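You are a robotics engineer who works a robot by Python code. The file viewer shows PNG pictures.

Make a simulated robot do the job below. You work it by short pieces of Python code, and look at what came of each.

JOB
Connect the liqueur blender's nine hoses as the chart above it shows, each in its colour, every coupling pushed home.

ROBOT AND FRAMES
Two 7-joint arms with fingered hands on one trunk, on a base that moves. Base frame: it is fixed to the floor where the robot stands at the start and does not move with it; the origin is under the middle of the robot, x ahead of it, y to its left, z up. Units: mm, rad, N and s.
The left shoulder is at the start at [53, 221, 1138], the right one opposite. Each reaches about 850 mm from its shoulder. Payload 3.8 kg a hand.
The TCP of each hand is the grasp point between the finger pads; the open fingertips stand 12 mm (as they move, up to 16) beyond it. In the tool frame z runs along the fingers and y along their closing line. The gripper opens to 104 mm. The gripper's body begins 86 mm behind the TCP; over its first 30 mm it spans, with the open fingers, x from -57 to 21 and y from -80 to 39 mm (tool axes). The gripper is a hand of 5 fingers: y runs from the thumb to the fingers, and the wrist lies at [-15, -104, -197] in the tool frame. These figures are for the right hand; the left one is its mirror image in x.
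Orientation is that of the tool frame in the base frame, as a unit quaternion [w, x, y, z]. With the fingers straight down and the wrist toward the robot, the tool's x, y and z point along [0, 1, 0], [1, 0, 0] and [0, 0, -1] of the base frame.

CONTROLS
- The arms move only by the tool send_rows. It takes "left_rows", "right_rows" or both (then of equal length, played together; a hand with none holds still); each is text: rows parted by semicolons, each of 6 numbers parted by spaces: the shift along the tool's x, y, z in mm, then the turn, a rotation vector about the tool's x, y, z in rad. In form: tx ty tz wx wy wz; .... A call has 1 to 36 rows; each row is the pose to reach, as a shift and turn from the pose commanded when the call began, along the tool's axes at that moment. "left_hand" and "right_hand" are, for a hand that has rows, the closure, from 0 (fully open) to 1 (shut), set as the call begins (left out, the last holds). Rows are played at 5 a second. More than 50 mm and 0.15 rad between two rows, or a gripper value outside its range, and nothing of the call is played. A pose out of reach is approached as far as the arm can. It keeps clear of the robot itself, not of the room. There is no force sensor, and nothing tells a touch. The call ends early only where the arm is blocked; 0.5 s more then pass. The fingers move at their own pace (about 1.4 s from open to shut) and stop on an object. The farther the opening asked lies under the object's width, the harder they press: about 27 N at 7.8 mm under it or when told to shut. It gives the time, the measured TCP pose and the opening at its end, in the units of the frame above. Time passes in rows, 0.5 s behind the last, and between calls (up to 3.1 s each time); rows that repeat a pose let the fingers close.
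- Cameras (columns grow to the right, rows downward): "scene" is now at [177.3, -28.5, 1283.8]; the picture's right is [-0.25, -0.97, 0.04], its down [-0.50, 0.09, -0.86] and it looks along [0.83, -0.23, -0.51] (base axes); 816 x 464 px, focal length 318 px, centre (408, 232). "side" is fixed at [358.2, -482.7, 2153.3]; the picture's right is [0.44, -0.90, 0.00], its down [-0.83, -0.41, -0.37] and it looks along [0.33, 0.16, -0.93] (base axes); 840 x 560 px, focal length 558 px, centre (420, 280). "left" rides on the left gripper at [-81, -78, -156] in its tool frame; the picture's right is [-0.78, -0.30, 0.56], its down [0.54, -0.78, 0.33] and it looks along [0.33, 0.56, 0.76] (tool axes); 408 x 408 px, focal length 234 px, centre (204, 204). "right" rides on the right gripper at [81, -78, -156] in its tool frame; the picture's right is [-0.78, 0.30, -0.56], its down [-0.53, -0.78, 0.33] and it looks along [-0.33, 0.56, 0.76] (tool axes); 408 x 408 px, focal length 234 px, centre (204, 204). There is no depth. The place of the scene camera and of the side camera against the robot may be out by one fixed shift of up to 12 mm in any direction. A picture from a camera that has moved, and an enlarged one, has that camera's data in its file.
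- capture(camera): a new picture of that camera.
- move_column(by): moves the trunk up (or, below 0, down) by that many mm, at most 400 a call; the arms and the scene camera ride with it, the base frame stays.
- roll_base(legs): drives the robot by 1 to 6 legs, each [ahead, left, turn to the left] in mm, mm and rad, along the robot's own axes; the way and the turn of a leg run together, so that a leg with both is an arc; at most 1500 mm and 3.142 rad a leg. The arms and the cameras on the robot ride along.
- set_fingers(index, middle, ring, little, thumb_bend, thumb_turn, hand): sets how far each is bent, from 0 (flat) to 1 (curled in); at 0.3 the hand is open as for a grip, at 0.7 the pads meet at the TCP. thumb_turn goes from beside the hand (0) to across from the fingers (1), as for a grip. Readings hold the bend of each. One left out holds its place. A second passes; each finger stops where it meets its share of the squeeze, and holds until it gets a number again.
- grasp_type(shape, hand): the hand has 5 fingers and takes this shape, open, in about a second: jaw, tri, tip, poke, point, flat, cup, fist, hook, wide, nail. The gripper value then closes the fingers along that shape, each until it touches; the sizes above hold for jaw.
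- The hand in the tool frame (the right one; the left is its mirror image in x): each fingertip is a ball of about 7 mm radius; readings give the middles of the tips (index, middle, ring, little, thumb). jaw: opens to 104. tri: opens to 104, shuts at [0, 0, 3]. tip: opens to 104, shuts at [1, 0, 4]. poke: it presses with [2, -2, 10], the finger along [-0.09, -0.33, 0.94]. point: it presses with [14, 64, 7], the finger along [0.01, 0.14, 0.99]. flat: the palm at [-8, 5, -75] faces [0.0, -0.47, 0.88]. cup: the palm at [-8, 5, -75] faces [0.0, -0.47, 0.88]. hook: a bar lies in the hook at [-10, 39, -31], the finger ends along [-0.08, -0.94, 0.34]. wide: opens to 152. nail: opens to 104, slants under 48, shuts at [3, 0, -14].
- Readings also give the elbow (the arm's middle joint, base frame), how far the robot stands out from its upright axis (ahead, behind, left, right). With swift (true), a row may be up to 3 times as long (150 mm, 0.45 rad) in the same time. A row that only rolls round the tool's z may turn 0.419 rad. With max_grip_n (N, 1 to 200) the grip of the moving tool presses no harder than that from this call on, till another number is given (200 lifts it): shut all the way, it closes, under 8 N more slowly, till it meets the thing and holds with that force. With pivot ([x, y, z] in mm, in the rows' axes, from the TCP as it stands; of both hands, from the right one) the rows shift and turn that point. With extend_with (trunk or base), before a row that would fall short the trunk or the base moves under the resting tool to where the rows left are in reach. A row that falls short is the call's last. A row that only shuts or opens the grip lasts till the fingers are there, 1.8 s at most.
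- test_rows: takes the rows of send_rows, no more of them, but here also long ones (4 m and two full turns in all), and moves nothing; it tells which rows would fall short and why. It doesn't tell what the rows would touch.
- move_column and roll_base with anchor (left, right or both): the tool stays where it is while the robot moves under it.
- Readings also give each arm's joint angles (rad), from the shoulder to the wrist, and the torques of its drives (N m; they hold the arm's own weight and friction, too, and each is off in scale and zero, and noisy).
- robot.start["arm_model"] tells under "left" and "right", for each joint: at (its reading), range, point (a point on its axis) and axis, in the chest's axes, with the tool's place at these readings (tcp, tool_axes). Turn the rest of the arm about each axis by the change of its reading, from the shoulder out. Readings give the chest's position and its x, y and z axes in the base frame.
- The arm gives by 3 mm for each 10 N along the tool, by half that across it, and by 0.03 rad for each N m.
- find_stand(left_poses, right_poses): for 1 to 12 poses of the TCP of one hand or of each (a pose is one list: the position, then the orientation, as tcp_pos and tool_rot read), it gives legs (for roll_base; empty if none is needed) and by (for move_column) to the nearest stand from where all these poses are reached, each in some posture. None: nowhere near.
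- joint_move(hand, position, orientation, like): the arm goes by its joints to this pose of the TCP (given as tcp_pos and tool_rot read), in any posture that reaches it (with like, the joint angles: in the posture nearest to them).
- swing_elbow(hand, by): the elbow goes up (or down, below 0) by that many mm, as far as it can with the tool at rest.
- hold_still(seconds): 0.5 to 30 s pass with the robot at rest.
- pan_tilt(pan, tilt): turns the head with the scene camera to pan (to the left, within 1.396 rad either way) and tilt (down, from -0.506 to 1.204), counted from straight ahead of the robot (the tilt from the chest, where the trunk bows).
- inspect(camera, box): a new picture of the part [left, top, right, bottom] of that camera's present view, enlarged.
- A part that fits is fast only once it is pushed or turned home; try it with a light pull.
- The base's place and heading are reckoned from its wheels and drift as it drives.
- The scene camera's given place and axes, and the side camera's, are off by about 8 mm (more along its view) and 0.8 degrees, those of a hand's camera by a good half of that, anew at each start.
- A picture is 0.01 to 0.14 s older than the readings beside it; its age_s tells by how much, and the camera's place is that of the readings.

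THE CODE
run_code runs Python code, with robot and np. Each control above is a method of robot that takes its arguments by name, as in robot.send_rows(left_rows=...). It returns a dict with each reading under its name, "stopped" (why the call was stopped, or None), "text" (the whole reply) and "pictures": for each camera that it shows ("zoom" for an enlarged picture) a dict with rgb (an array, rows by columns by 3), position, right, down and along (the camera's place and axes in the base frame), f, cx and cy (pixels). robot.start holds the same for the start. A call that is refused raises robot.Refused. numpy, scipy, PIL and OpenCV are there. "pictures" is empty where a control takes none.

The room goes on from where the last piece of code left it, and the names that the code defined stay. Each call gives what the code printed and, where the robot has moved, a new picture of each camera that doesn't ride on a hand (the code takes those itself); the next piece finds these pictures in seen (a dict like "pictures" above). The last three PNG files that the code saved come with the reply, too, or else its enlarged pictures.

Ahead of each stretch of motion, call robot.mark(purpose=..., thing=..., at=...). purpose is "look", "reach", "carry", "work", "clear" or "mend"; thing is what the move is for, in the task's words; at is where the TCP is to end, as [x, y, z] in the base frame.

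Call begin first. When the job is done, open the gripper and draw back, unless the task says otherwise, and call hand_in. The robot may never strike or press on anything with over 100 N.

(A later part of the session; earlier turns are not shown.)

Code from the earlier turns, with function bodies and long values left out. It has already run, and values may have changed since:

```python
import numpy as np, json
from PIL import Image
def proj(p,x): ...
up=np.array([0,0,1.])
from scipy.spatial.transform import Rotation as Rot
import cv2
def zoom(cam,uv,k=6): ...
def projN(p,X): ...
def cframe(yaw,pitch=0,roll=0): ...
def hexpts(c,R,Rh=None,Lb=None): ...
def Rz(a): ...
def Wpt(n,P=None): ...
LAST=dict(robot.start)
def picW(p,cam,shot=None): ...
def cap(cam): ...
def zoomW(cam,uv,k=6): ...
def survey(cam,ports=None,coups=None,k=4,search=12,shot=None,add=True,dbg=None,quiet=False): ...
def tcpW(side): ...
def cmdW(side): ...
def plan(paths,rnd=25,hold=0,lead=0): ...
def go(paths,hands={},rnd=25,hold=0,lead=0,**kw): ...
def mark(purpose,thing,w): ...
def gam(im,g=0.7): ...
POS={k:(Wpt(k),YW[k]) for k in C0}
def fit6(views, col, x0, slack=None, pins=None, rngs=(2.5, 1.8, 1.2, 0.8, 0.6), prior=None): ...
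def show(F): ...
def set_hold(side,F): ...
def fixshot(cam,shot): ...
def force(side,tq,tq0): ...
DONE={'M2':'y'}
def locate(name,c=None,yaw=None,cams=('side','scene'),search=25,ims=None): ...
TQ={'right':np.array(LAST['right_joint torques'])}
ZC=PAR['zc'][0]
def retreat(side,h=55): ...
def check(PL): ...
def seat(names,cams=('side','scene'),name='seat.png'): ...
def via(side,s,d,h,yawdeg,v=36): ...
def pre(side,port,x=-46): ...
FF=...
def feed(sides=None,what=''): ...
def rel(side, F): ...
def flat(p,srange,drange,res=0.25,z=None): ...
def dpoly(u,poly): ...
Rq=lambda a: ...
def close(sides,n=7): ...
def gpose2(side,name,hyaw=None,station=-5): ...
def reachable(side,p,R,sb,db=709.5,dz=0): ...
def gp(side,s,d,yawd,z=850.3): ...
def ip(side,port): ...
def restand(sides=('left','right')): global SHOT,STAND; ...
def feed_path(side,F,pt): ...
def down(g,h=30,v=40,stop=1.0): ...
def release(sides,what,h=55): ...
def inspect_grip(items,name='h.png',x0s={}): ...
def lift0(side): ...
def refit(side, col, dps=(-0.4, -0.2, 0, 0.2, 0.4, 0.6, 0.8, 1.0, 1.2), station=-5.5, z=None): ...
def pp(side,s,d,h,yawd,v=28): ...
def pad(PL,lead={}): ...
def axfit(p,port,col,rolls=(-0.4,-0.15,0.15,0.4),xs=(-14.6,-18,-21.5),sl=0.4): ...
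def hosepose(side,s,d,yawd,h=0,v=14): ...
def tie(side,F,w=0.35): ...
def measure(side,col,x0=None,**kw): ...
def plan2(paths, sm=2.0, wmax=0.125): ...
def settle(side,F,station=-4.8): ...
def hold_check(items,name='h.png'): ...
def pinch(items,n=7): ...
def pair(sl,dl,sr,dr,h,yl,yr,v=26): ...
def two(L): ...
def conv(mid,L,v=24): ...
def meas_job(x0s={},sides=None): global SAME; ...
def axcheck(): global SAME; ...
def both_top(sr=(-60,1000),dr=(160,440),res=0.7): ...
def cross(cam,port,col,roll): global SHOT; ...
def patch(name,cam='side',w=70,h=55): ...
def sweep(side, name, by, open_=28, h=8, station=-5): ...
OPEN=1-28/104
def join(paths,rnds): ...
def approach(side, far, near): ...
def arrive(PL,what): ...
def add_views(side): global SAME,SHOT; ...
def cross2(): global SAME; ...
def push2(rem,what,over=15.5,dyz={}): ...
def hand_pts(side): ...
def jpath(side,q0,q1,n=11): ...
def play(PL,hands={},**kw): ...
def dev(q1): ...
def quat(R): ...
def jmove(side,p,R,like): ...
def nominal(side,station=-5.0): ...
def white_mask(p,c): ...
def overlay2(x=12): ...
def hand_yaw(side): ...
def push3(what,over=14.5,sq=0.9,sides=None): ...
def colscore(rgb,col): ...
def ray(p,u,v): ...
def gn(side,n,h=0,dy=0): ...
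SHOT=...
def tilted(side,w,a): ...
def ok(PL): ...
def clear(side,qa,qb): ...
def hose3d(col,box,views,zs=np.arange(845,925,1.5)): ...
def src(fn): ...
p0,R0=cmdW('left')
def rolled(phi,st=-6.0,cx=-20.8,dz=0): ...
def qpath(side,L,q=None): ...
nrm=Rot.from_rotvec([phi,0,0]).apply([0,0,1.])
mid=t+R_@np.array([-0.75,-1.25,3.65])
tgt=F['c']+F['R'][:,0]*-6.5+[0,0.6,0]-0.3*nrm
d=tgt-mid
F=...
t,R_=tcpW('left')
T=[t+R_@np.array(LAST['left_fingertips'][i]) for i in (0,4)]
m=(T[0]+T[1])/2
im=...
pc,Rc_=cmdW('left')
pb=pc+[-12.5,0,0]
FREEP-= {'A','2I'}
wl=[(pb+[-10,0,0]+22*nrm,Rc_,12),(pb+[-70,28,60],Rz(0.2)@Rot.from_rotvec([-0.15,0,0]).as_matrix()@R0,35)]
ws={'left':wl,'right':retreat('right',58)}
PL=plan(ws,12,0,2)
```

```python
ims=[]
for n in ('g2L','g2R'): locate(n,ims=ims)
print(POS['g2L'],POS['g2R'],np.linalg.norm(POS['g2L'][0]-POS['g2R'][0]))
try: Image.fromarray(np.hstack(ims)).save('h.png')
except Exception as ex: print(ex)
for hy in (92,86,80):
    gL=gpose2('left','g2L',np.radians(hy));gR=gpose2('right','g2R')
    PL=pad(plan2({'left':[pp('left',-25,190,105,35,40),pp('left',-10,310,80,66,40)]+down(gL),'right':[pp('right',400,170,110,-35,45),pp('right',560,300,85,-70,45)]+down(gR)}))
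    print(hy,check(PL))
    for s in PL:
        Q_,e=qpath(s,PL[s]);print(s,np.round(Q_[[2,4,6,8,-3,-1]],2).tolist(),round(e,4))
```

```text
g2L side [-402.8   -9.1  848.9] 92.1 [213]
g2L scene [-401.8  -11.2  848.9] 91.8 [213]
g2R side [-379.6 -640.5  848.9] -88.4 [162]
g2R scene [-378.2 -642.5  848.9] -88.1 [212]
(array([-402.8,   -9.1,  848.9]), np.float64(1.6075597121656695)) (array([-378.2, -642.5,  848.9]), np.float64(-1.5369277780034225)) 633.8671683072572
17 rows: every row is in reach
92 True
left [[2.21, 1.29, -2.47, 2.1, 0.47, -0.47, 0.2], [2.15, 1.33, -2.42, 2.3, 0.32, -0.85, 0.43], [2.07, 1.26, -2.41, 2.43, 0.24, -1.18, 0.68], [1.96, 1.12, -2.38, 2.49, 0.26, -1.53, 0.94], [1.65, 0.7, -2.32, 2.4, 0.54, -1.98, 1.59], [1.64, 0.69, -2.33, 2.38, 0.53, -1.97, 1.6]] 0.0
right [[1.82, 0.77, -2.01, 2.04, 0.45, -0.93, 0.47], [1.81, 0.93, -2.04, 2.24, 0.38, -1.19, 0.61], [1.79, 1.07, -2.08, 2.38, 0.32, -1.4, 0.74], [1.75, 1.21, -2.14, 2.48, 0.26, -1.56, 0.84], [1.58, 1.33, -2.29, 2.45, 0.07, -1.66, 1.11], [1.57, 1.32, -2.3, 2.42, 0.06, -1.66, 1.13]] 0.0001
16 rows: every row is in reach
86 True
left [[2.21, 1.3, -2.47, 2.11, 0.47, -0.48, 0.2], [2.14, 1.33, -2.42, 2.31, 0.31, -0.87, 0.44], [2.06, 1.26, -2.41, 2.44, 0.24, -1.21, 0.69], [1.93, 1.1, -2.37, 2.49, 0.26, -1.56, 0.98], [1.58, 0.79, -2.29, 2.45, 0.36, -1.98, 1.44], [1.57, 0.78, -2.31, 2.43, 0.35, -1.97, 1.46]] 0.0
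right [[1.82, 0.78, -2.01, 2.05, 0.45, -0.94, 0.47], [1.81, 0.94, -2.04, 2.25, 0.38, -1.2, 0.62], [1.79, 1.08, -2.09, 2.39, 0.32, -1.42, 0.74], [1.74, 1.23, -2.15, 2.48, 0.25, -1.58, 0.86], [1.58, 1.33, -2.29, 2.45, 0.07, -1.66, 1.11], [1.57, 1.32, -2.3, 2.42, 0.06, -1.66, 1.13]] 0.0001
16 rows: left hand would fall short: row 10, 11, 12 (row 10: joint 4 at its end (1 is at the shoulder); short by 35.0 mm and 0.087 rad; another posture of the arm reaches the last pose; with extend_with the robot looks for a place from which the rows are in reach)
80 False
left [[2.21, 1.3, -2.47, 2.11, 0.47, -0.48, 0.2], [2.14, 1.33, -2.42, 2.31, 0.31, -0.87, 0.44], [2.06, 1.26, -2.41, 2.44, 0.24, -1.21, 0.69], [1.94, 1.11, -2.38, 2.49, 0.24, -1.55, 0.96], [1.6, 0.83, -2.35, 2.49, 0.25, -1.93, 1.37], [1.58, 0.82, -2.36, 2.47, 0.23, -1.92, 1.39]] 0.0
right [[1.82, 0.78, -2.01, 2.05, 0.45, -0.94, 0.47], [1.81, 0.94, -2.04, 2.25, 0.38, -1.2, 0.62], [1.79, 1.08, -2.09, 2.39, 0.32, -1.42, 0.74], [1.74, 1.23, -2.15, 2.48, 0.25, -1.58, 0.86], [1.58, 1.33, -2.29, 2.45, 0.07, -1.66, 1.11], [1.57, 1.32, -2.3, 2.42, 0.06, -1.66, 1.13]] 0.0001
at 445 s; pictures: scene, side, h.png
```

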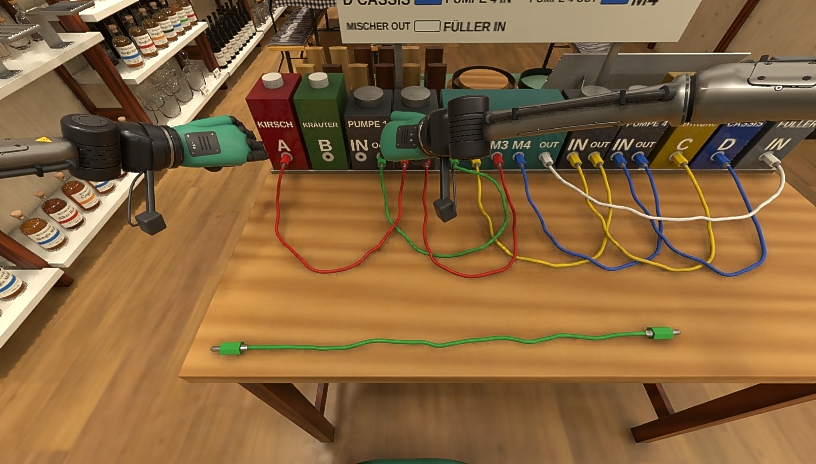

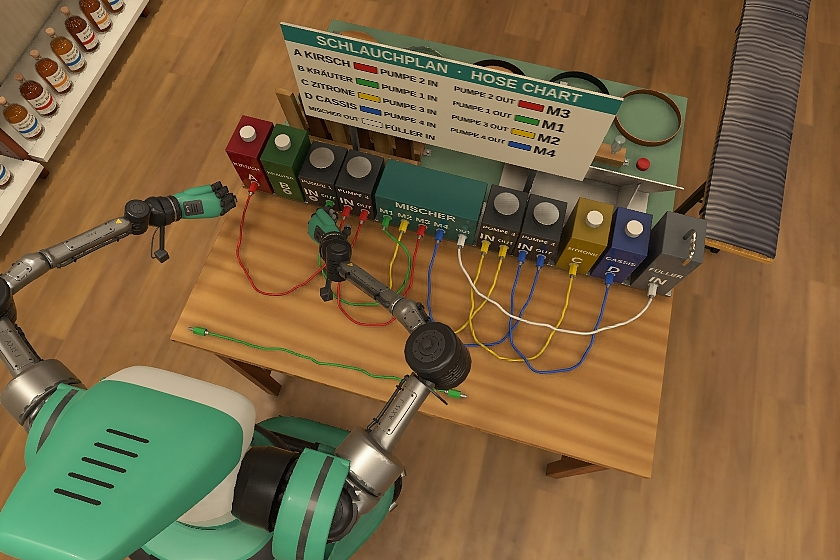

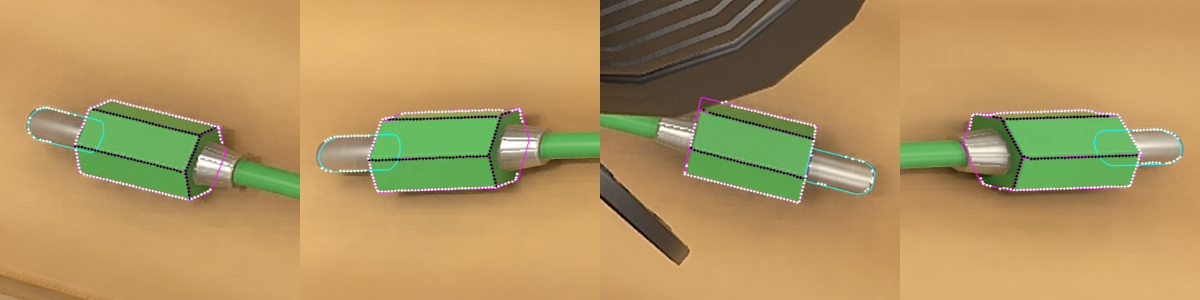

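```python
POS['g2R']=(np.array([-379.6,-641.0,ZC]),np.radians(-88.3))
gL=gpose2('left','g2L',np.radians(89));gR=gpose2('right','g2R')
def down2(g,h=24,back=14,v=36):
    a=g[1][:,2]*[1,1,0];return [(g[0]+up*h-4*a+[back,0,0]*np.array([0.,0,0]),g[1],v),(g[0]+up*1.0,g[1],8)]
PL=pad(plan2({'left':[pp('left',-40,185,92,48,40),pp('left',-15,300,55,82,40)]+down2(gL),'right':[pp('right',440,160,100,-42,48),pp('right',610,280,58,-80,45)]+down2(gR)}))
print(check(PL))
for s in PL:
    Q_,e=qpath(s,PL[s]);print(s,'max q4 %.2f min q6 %.2f min q3 %.2f'%(Q_[:,3].max(),Q_[:,5].min(),Q_[:,2].min()));print(np.round(Q_[::2],2).tolist());print([np.round(p[0]).tolist() for p in PL[s][-8:]])
```

```text
18 rows: every row is in reach
True
left max q4 2.44 min q6 -1.97 min q3 -2.55
[[2.14, 1.12, -2.49, 1.74, -0.13, 0.03, 0.82], [2.22, 1.17, -2.54, 1.97, 0.32, -0.37, 0.45], [2.2, 1.18, -2.51, 2.13, 0.32, -0.75, 0.57], [2.12, 1.11, -2.47, 2.24, 0.32, -1.1, 0.77], [2.02, 1.0, -2.41, 2.31, 0.37, -1.4, 0.99], [1.91, 0.89, -2.36, 2.35, 0.46, -1.66, 1.2], [1.77, 0.79, -2.33, 2.43, 0.49, -1.88, 1.42], [1.67, 0.73, -2.33, 2.44, 0.5, -1.97, 1.54], [1.64, 0.71, -2.35, 2.41, 0.47, -1.96, 1.56]]
[[-308.0, 10.0, 904.0], [-338.0, 1.0, 894.0], [-370.0, -9.0, 884.0], [-393.0, -16.0, 875.0], [-402.0, -18.0, 867.0], [-402.0, -17.0, 859.0], [-402.0, -17.0, 853.0], [-402.0, -16.0, 851.0]]
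right max q4 2.47 min q6 -1.68 min q3 -2.28
[[1.81, 0.54, -2.02, 1.71, 0.58, -0.61, 0.29], [1.8, 0.7, -2.01, 1.91, 0.47, -0.83, 0.43], [1.8, 0.85, -2.02, 2.06, 0.42, -1.03, 0.54], [1.78, 0.97, -2.05, 2.19, 0.36, -1.23, 0.67], [1.75, 1.1, -2.09, 2.27, 0.32, -1.41, 0.79], [1.71, 1.22, -2.14, 2.33, 0.27, -1.54, 0.91], [1.64, 1.31, -2.21, 2.44, 0.17, -1.64, 1.02], [1.58, 1.34, -2.27, 2.47, 0.09, -1.68, 1.1], [1.56, 1.32, -2.28, 2.43, 0.07, -1.67, 1.13]]
[[-287.0, -604.0, 906.0], [-317.0, -616.0, 896.0], [-348.0, -623.0, 885.0], [-370.0, -629.0, 875.0], [-379.0, -632.0, 866.0], [-379.0, -633.0, 859.0], [-379.0, -633.0, 853.0], [-379.0, -634.0, 851.0]]
at 445 s; pictures: scene, side
```

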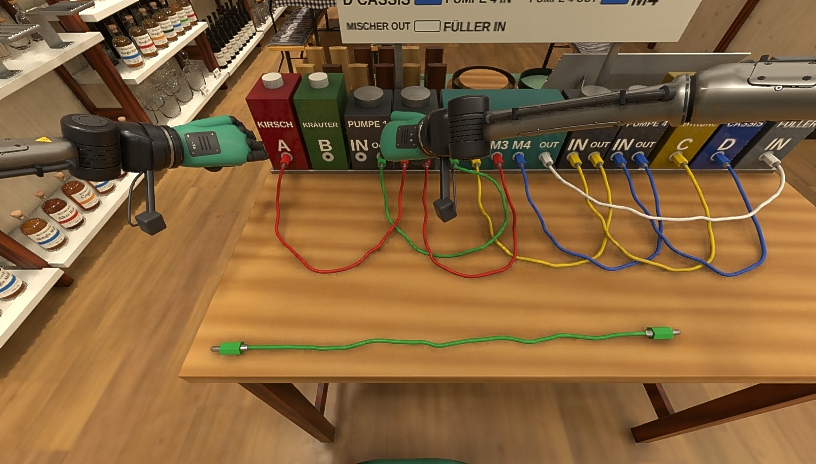

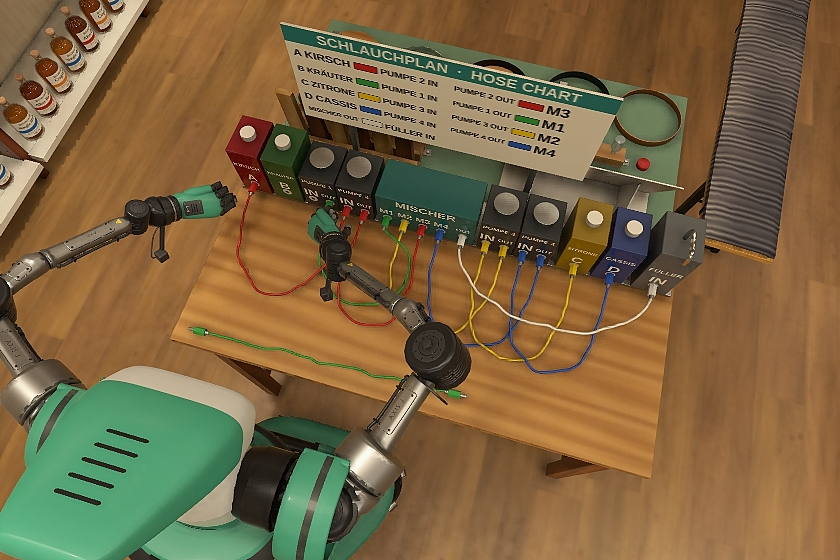

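```python
mark('reach','green hose couplings',gL[0])
play({s:L[:7] for s,L in PL.items()})
q=LAST['left_joint angles']
if q[5]<-0.5 and abs(q[4])<1.2:
    PL2={s:L[7:] for s,L in PL.items()}
    if check(PL2):
        play(PL2);IT={'left':'g2L','right':'g2R'};inspect_grip(IT)
```

```text
rows 7 clock 447.7
left W [-221.1   28.1  933.9] err [-1.1 -2.2  1.9] mrad [6.1 1.3 1. ] w 29.7 q [1.82, 1.21, -2.13, 2.24, 0.3, -1.15, 0.62] elb [-555.  216. 1202.]
right W [-196.4 -489.6  939.7] err [ 0.3 -1.1  1.2] mrad [-2.1 -4.  -0.6] w 30.5 q [1.76, 0.97, -2.05, 2.18, 0.35, -1.24, 0.67] elb [-485. -715. 1205.]
11 rows: every row is in reach
rows 11 clock 450.5
left W [-404.4  -20.2  850.7] err [-2.3 -3.7 -0.6] mrad [ 1.7 -3.3 -2.7] w 29.4 q [1.56, 0.75, -2.28, 2.4, 0.41, -1.99, 1.5] elb [-455.  133. 1151.]
right W [-379.2 -634.1  851.5] err [ 0.1 -0.5  0.5] mrad [ 2.  -3.6  2.9] w 30.2 q [1.44, 1.33, -2.17, 2.42, 0.04, -1.67, 1.11] elb [-585. -772. 1161.]
c [-402.6  -10.7  848.4] ypr [91.2 -0.1  2. ] sd [0.2 0.6 0.1] [0.3 0.2 0.4] shift [] good [122]
   in tool [4.7 1.7 8.6]
left index [ -7.4 -18.8  -0.6] thumb [-6.5 24.6  0.8] roll vs line 0
c [-380.3 -643.1  848.6] ypr [-87.7  -0.    0.3] sd [0.2 0.5 0.1] [0.2 0.2 0.4] shift [] good [110]
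   in tool [-3.9 -1.3  8.6]
right index [-6.3 22.5 -0.9] thumb [ -7.  -20.5   1.4] roll vs line 3
at 451 s; pictures: scene, side, h.png
```

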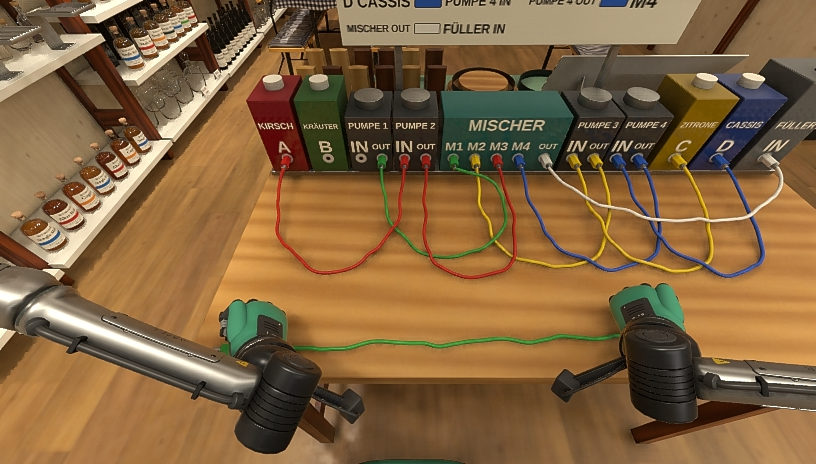

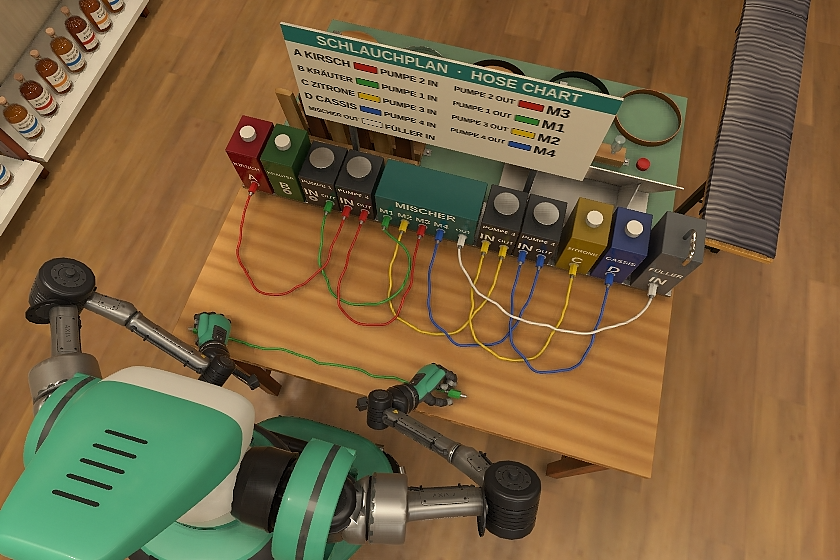

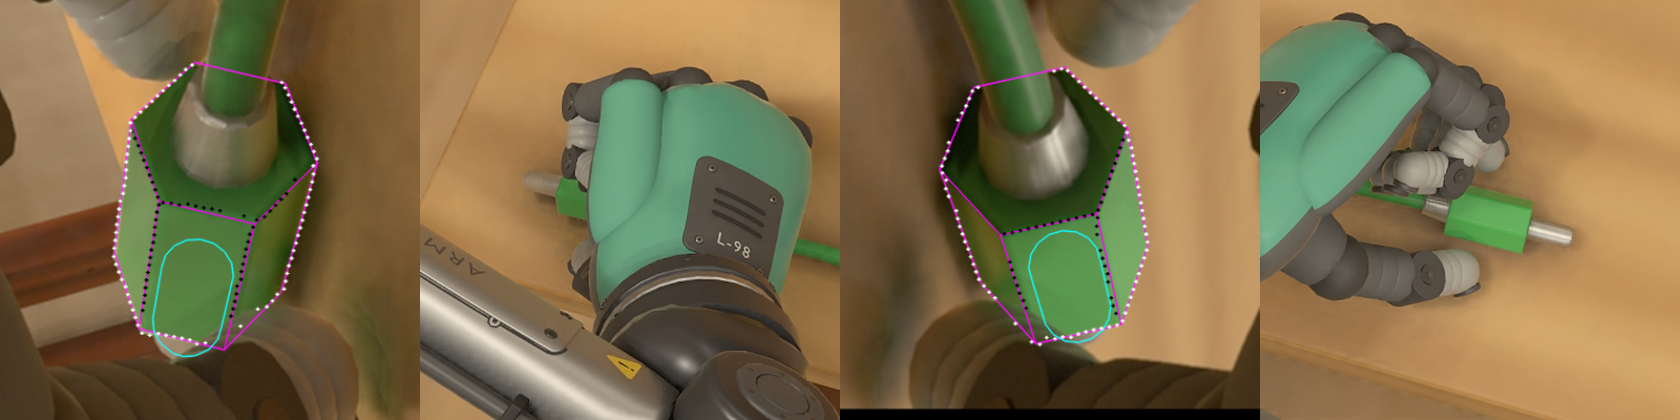

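```python
mark('reach','green hose couplings',gL[0]);pinch(IT);JOB={'left':('B','g'),'right':('1I','g')}
print(Wpt('B'),Wpt('1I'))
```

```text
left trim [ 2.   1.1 -1.2]
right trim [-0.7 -0.9 -1.3]
rows 7 clock 452.4
left W [-400.7  -16.8  852.3] err [-0.6 -1.4  2.2] mrad [ 2.5 -1.3 -0.2] w 17.3 q [1.56, 0.75, -2.28, 2.4, 0.4, -1.99, 1.5] elb [-453.  135. 1155.]
right W [-379.5 -633.9  851.4] err [0.4 0.6 1.7] mrad [-1.4 -6.5  2.9] w 15.3 q [1.44, 1.33, -2.17, 2.42, 0.03, -1.66, 1.11] elb [-587. -770. 1162.]
left [0.1, 12.5, 4.2] [0.0, -15.5, 2.9]
right [-0.3, 14.8, 3.7] [-0.5, -14.1, 2.1]
c [-402.4  -11.7  849. ] ypr [89.5  0.2 -6.4] sd [0.4 0.7 0.2] [0.5 0.3 0.5] shift [] good [78]
left index [ -2.  -14.1   0.1] thumb [-2.8 13.8  2. ] roll vs line -10
c [-376.8 -642.8  849.6] ypr [-86.6   0.2   5.7] sd [0.4 0.6 0.2] [0.5 0.2 0.5] shift [] good [76]
right index [-5.7 12.4 -1. ] thumb [ -7.5 -16.4   1.3] roll vs line 10
[  0.  -89.8 890.7] [   0.  -161.8  890.7]
at 452 s; pictures: scene, side, h.png
```

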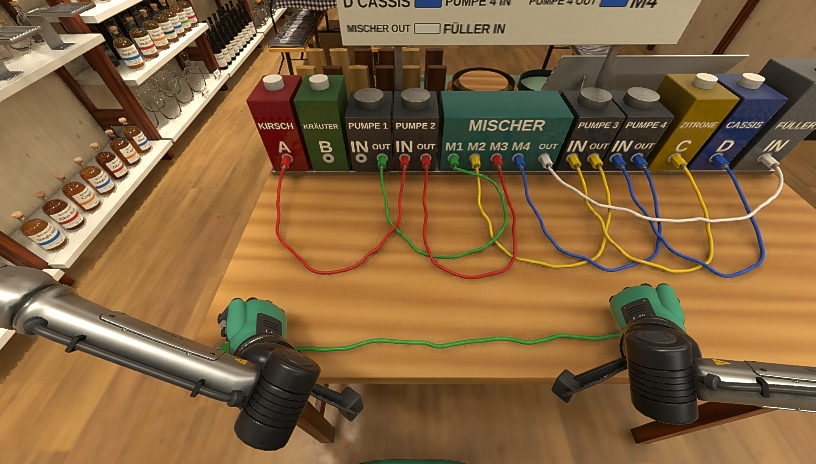

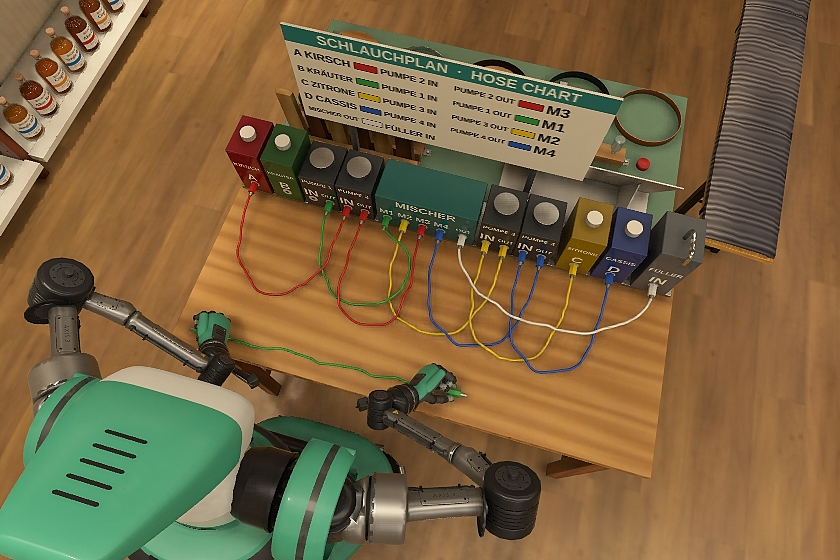

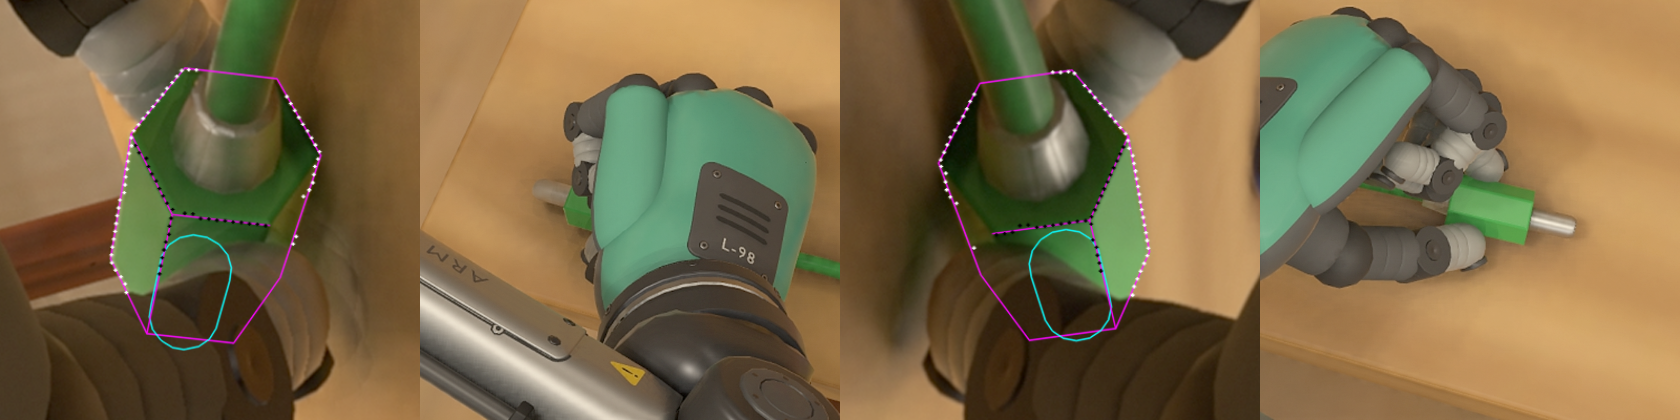

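```python
def lift1(side): p,R=cmdW(side);return (p+[6,(-1.5 if side=='left' else 1.5),9],R,8)
W_=[(lift1('left'),lift1('right')),pair(8,355,633,342,34,88,-87,18),pair(-14,285,610,282,68,85,-84,24)]
PL=plan2(two(W_))
for s in PL:
    Q_,e=qpath(s,PL[s]);print(s,'max q4 %.2f min q6 %.2f'%(Q_[:,3].max(),Q_[:,5].min()))
if check(PL):
    mark('carry','green hose',PL['left'][-1][0]);play(PL);hold_check(IT)
    for s in IT: print(s,LAST[s+'_fingertips'][0],LAST[s+'_fingertips'][4])
    print('span',np.linalg.norm(FF['left']['c']-FF['right']['c']))
```

```text
span 625; span 624; left max q4 2.40 min q6 -1.97
right max q4 2.43 min q6 -1.68
9 rows: every row is in reach
rows 9 clock 454.5
left W [-285.     6.1  922.1] err [-1.3 -2.7  1.9] mrad [3.2 5.1 6.6] w 15.8 q [1.82, 0.9, -2.18, 2.26, 0.52, -1.7, 1.11] elb [-477.  164. 1213.]
right W [-284.4 -601.7  917.9] err [ 0.8 -0.4 -0.8] mrad [-0.6 -4.2 -1.4] w 15.0 q [1.57, 1.17, -1.94, 2.29, 0.33, -1.66, 0.92] elb [-534. -752. 1176.]
c [-283.8   14.3  919.8] ypr [ 86.6   8.3 -10.1] sd [0.4 0.7 0.2] [0.4 0.2 0.5] shift [] good [82]
left index [ -6.7 -13.   -1. ] thumb [-5.7 16.9  2.8] roll vs line -17
c [-281.9 -611.4  915.9] ypr [-85.5   7.6  10. ] sd [0.3 0.6 0.2] [0.4 0.2 0.4] shift [] good [75]
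right index [-7. 13.  0.] thumb [ -9.1 -15.4   0.6] roll vs line 11
left [-1.2, 13.8, 4.0] [0.3, -16.3, 2.1]
right [-0.3, 14.8, 3.7] [1.7, -13.6, 2.7]
span 625.7037497615486
at 455 s; pictures: scene, side, h.png
```

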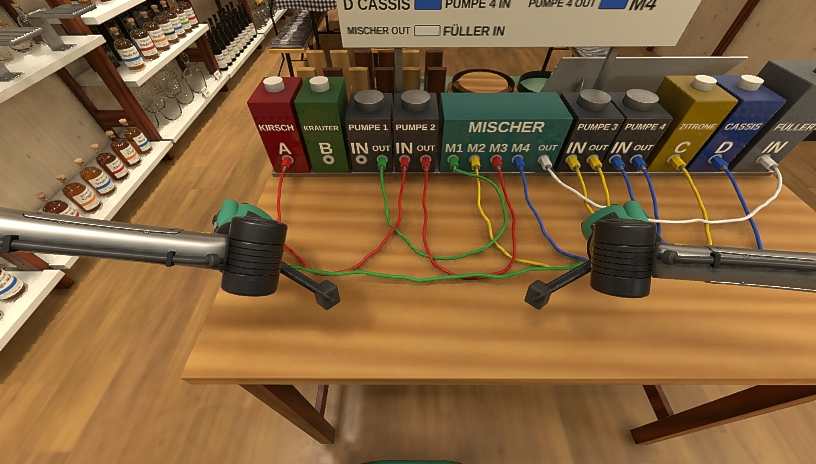

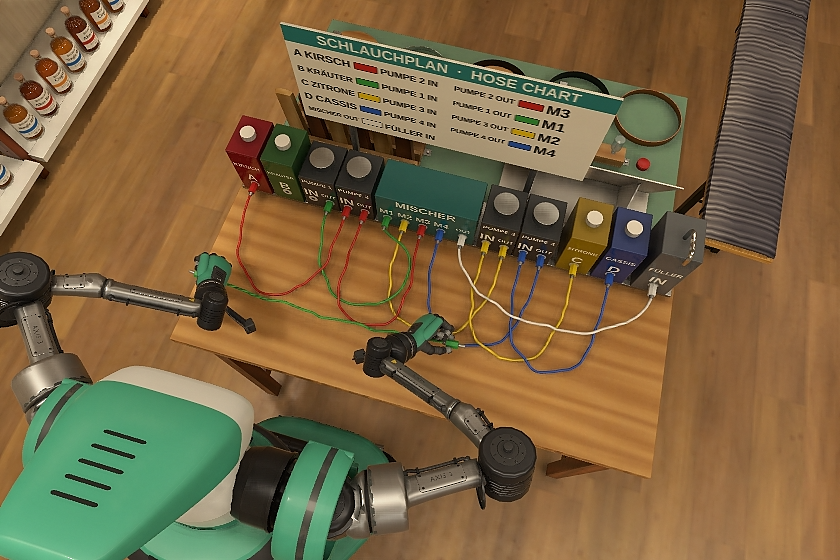

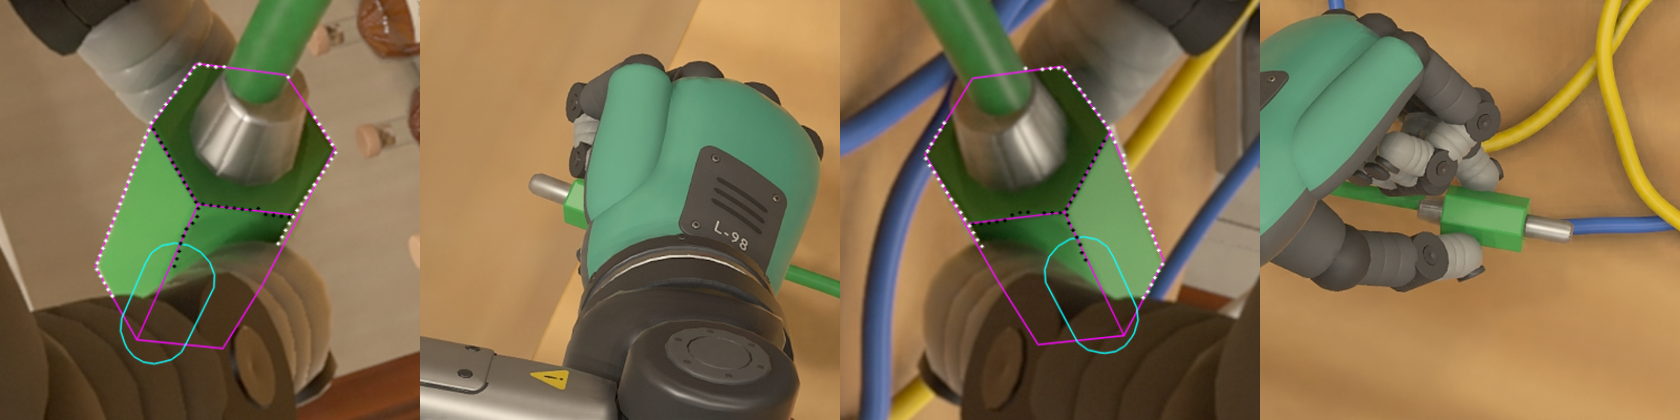

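```python
nominal('left',-4.5)
W_=[pair(-42,215,580,215,86,80,-80,28),pair(-62,160,560,160,86,74,-74,34),
    pair(-53,124,503,126,68,62,-62,26),pair(-23,98,433,104,62,46,-46,26),pair(25,80,353,94,58,25,-26,26),pair(70,68,290,90,54,8,-12,24),
    (via('left',90,58,46,1,20),via('right',266,88,54,-7,20)),(pre('left','B'),via('right',258,88,54,-5,18))]
PL=plan2(two(W_))
for s in PL:
    Q_,e=qpath(s,PL[s]);print(s,np.round(Q_[-1],2).tolist(),[np.round(p[0]).tolist() for p in PL[s][::3]])
JOB={'left':('B','g')}
arrive(PL,'green hose to B and PUMPE 1 IN');print('right',LAST['right_fingertips'][0],LAST['right_fingertips'][4])
```

```text
span 622; span 622; span 556; span 456; span 328; span 221; left [1.84, 0.68, -2.36, 1.36, 0.34, 0.22, 0.31] [[-259.0, 18.0, 926.0], [-181.0, 48.0, 936.0], [-131.0, 47.0, 922.0], [-104.0, 18.0, 913.0], [-87.0, -24.0, 909.0], [-73.0, -73.0, 903.0], [-52.0, -91.0, 892.0]]
right [1.67, 0.47, -2.0, 1.57, 0.54, -0.41, 0.15] [[-262.0, -590.0, 925.0], [-184.0, -557.0, 936.0], [-137.0, -501.0, 922.0], [-114.0, -431.0, 913.0], [-105.0, -358.0, 909.0], [-100.0, -290.0, 905.0], [-98.0, -259.0, 905.0]]
19 rows: every row is in reach
rows 19 clock 458.9
left W [-54.  -93.  893.6] err [-1.6 -1.8  2. ] mrad [ 4.6  0.3 -1. ] w 13.8 q [1.87, 0.68, -2.38, 1.39, 0.37, 0.2, 0.29] elb [-440.  118. 1223.]
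right W [ -96.9 -258.2  904.5] err [ 1.1  0.6 -0.4] mrad [-1.3 -0.6  1.7] w 14.2 q [1.69, 0.46, -2.03, 1.58, 0.54, -0.4, 0.17] elb [-396. -596. 1193.]
left [-0.8, 12.8, 4.2] [-0.5, -15.2, 2.7]
left 0 c [-43.3 -94.1 890.2] ypr [ -0.5  12.4 -16.9] sd [0.9 0.4 0.3] [0.3 0.3 0.5] shift [] good [72]
   tied by [-1.7  0.7  0.5] left index [ -6.4 -12.3   0.2] thumb [-7.  15.6  3. ] roll vs line -23
   with side c [-46.8 -91.9 891.7] ypr [  1.6  13.9 -16.8] sd [0.3 0.1 0.1] [0.3 0.3 0.5] shift [-0.2 -0.2] good [74, 24]
   B centre-port [-46.8  -2.1   1. ] nose [-21.6  -1.4   7.3] on axis [-49.2  -1.1   1.7]
right [-0.3, 14.8, 3.7] [1.7, -13.6, 2.7]
at 459 s; pictures: scene, side, side_left.png, h.png
```

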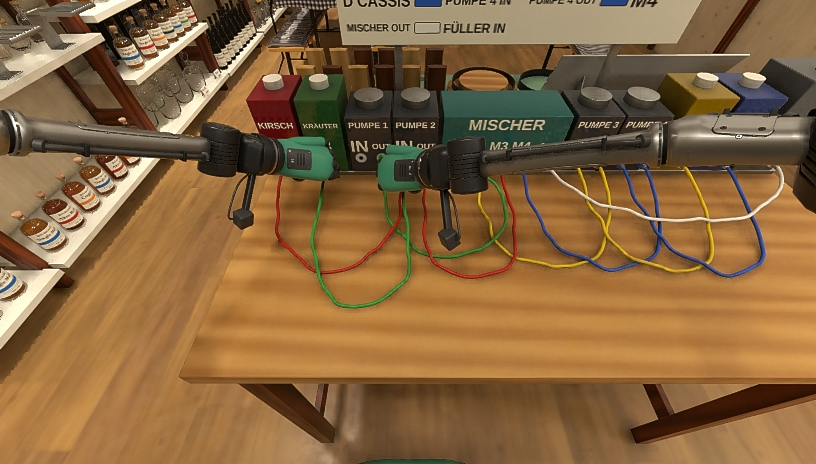

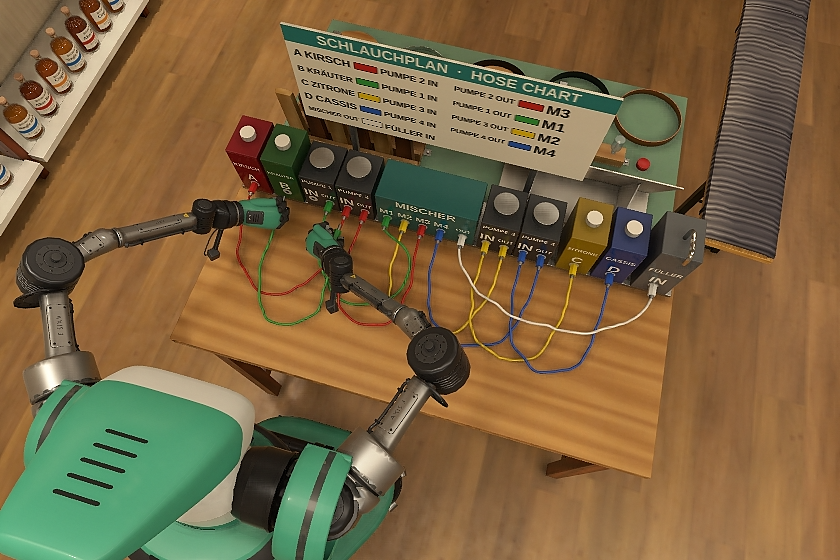

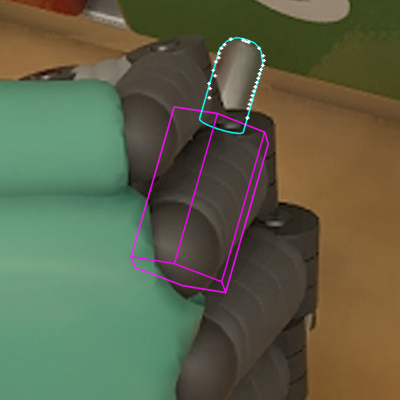

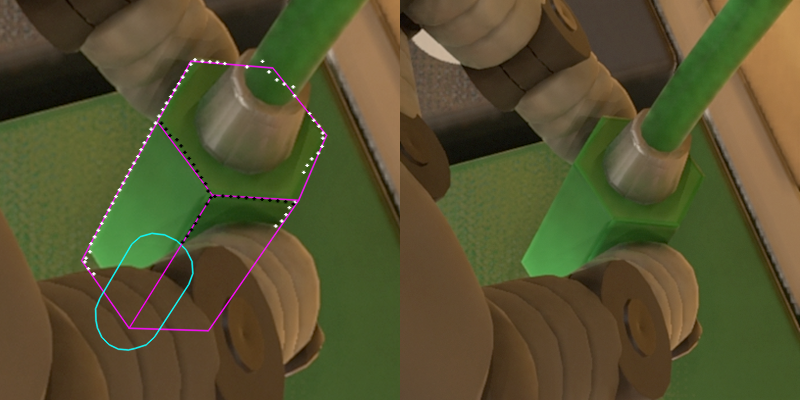

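```python
overlay2()
G=add_views('left')
if G is not None: Image.fromarray(np.hstack([cv2.resize(i,(500,500)) for i in G['ims']])).save('h.png');rel('left',G)
```

```text
left ['B'] c [-46.8 -90.9 891.5] ypr [  0.4  12.1 -14. ] sd [0.4 0.4 0.1] [0.2 0.2 0.6] shift [-0.3 -1.2 -0.1 -0.4] good [67, 60, 20]
   B centre-port [-46.8  -1.1   0.8] nose [-21.4  -0.9   6.2]
left index [ -5.1 -14.7  -0.9] thumb [-5.2 13.2  1.8] roll vs line -19
at 459 s; pictures: h2.png, h.png
```

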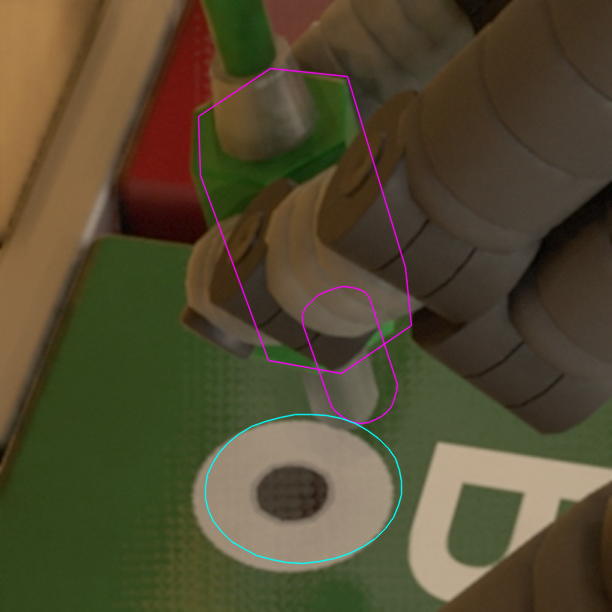

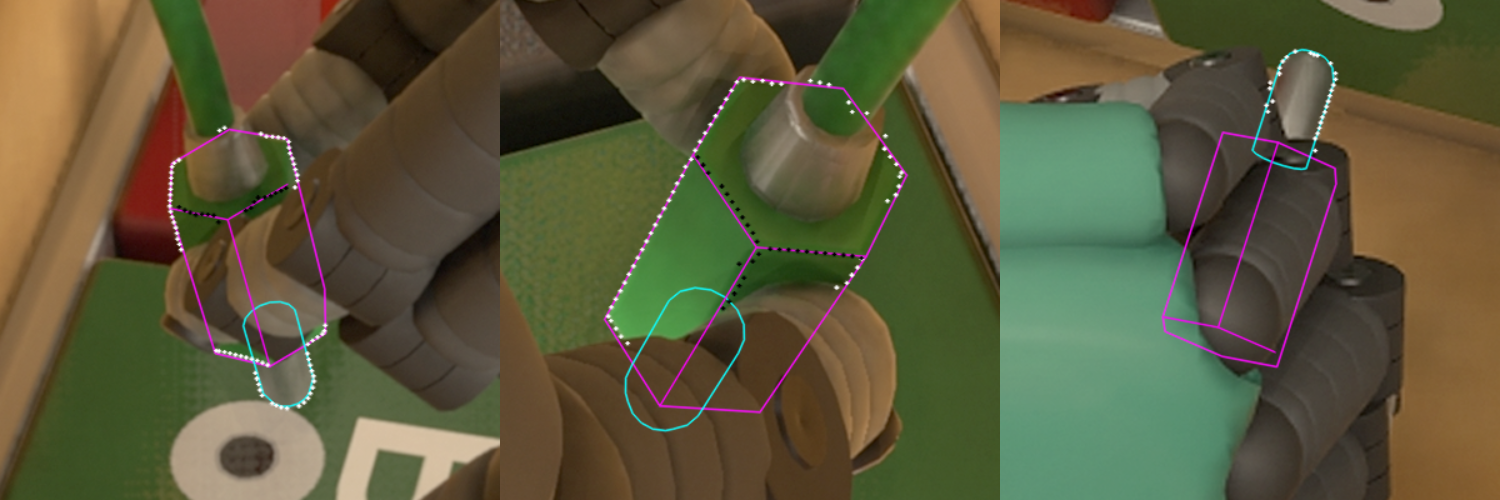

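```python
FF['left']=G;set_hold('left',G);feed(what='green coupling into B');overlay2(x=14)
```

```text
rows 7 clock 460.9
left W [-32.3 -92.  892.3] err [-3.6 -1.9  1.5] mrad [4.6 0.3 5.9] w 13.8 q [1.84, 0.6, -2.39, 1.25, 0.37, 0.27, 0.33] elb [-427.   96. 1217.]
left [-0.8, 12.8, 4.2] [-0.9, -13.7, 3.6]
left 0 c [-26.2 -90.8 888.4] ypr [  0.5   3.3 -17.4] sd [0.7 0.4 0.2] [0.6 0.3 0.6] shift [] good [78]
   tied by [ 0.7 -0.3 -0.2] left index [ -4.3 -13.5   0.3] thumb [-4.5 13.   1.9] roll vs line -21
   B centre-port [-25.5  -1.2  -2.5] nose [ 0.5 -1.  -1. ] on axis [-30.1   0.8  -1.2]
at 465 s; pictures: scene, side, h.png, h2.png
```

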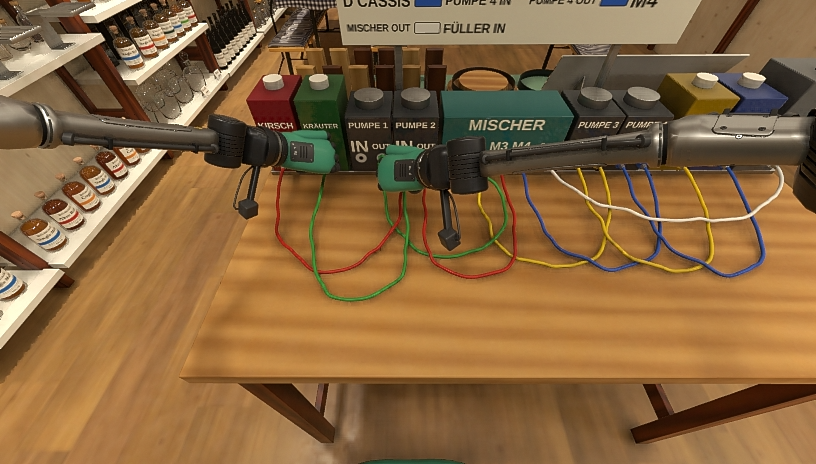

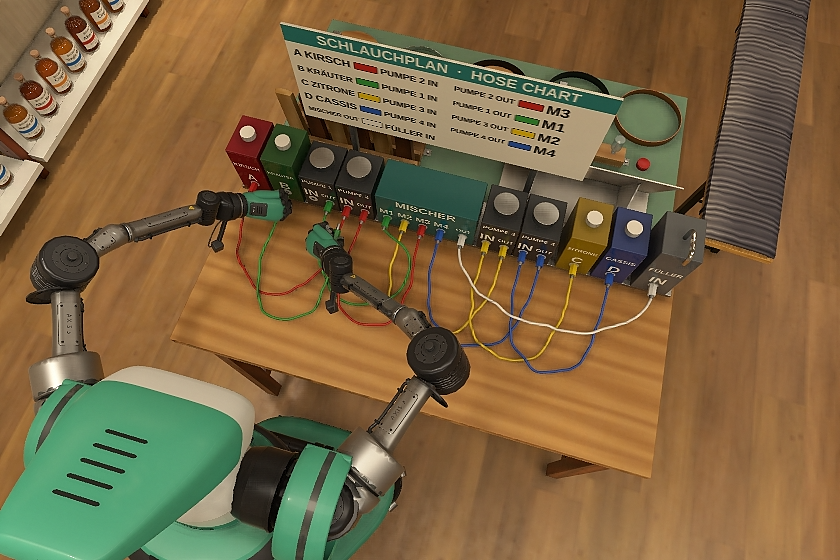

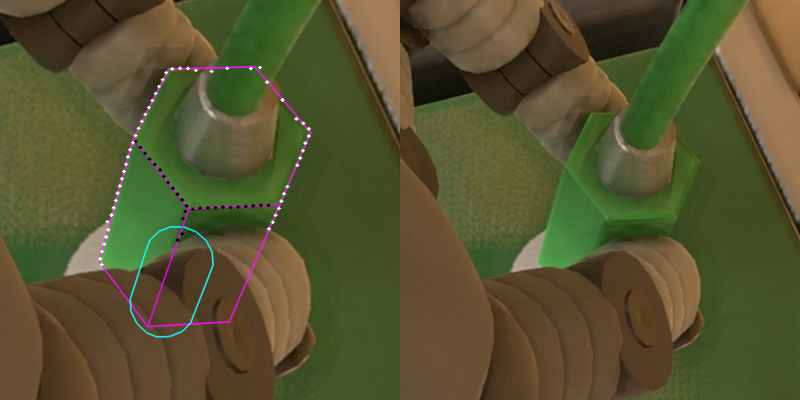

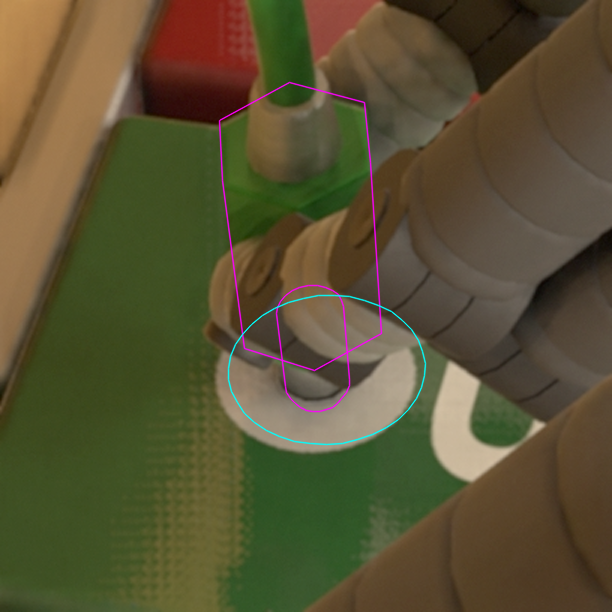

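```python
FF['left']=dict(FF['left']);FF['left']['c']=FF['left']['c']+[0,0.3,2.3]
push3('green coupling home in B');cross2();print('right',LAST['right_fingertips'][0],LAST['right_fingertips'][4])
```

```text
8 rows: every row is in reach
rows 8 clock 469.8
left W [-17.3 -91.7 893.7] err [-12.3  -2.3   2.8] mrad [ 5.7  6.7 -6.5] w 11.8 q [1.78, 0.56, -2.34, 1.13, 0.22, 0.33, 0.47] elb [-417.   90. 1209.]
left force [ 29.1  -5.6 -10.7] [-1.3, 11.3, 3.3] [-1.8, -14.7, 1.5]
rows 2 clock 471.4
left W [-19.6 -92.4 892. ] err [-1.2 -2.9  1.1] mrad [ 3.6 -2.3  1.4] w 10.9 q [1.78, 0.59, -2.32, 1.18, 0.22, 0.3, 0.45] elb [-425.   99. 1210.]
left 0 c [-16.3 -91.6 890.7] ypr [ -1.3   0.4 -19.4] sd [0.8 0.5 0.3] [0.8 0.6 0.6] shift [] good [73]
   tied by [ 0.2 -0.1 -0.1] left index [ -1.  -13.2  -2.4] thumb [-2.1 13.5 -0.3] roll vs line -24
   B centre-port [-16.1  -1.8  -0.1] nose [ 9.9 -2.4  0.1] on axis [-19.1  -0.5   0.8]
B x [-13.2  -0.4  -1.8] sd 0.6037237005524957 [46] roll -18
right [-0.3, 14.8, 3.7] [0.9, -14.0, 1.9]
at 476 s; pictures: scene, side, h.png
```

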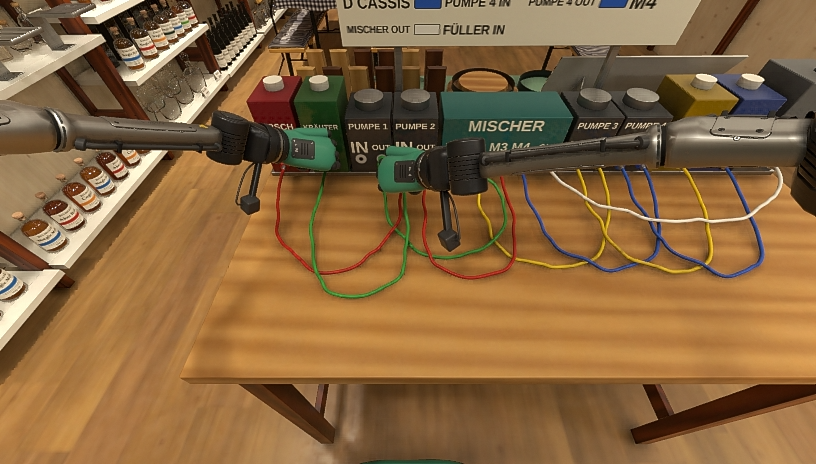

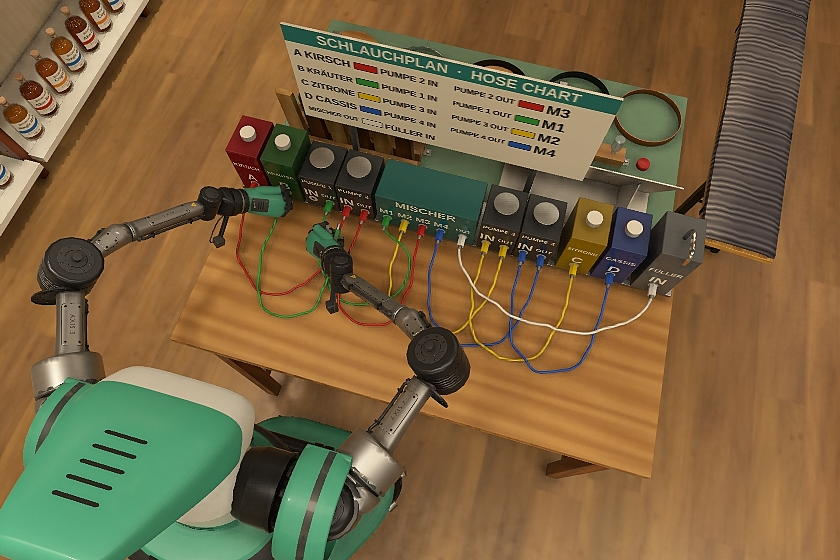

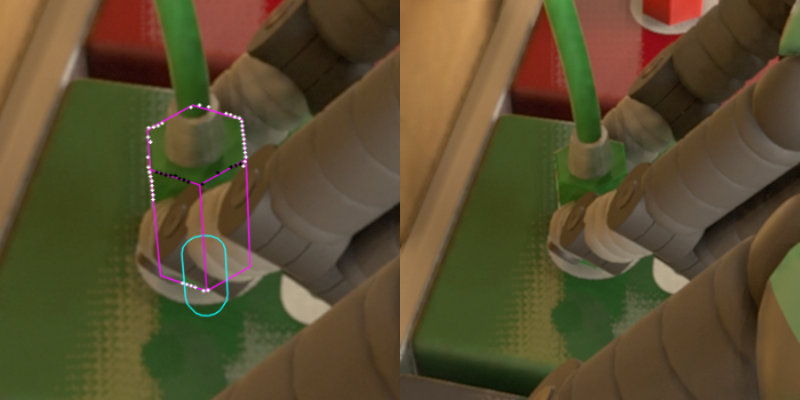

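```python
SHOT+=1;g_=survey('right',coups=[],search=5,quiet=True);print(list(g_) if g_ else None)
if g_: fixshot('right',SHOT)
zl=picW(zoom('right',proj(cap('right'),Wpt('B')+[-15,0,0]),7),'right',SHOT)
ims=[]
for x in (-14.5,-18):
    im=cv2.resize(gam(zl['rgb']),(700,700),interpolation=cv2.INTER_CUBIC);k=700/zl['rgb'].shape[1]
    uv=projN(zl,hexpts(Wpt('B')+[x,0,0],cframe(0,0,np.radians(-19))))*k
    cv2.polylines(im,[uv[6:].astype('i4')],True,(255,0,255),1,cv2.LINE_AA);cv2.polylines(im,[uv[:6].astype('i4')],True,(255,255,0),1,cv2.LINE_AA)
    ring=projN(zl,Wpt('B')+12.1*np.array([[0,np.cos(a),np.sin(a)] for a in np.linspace(0,6.28,40)]))*k;cv2.polylines(im,[ring.astype('i4')],True,(0,255,255),1,cv2.LINE_AA);ims.append(im)
Image.fromarray(np.hstack(ims)).save('h.png')
axcheck()
```

```text
None
B x [-18.2  -0.3   0.4] sd 0.3735766075174153 [57] roll -19
at 479 s; pictures: h.png
```

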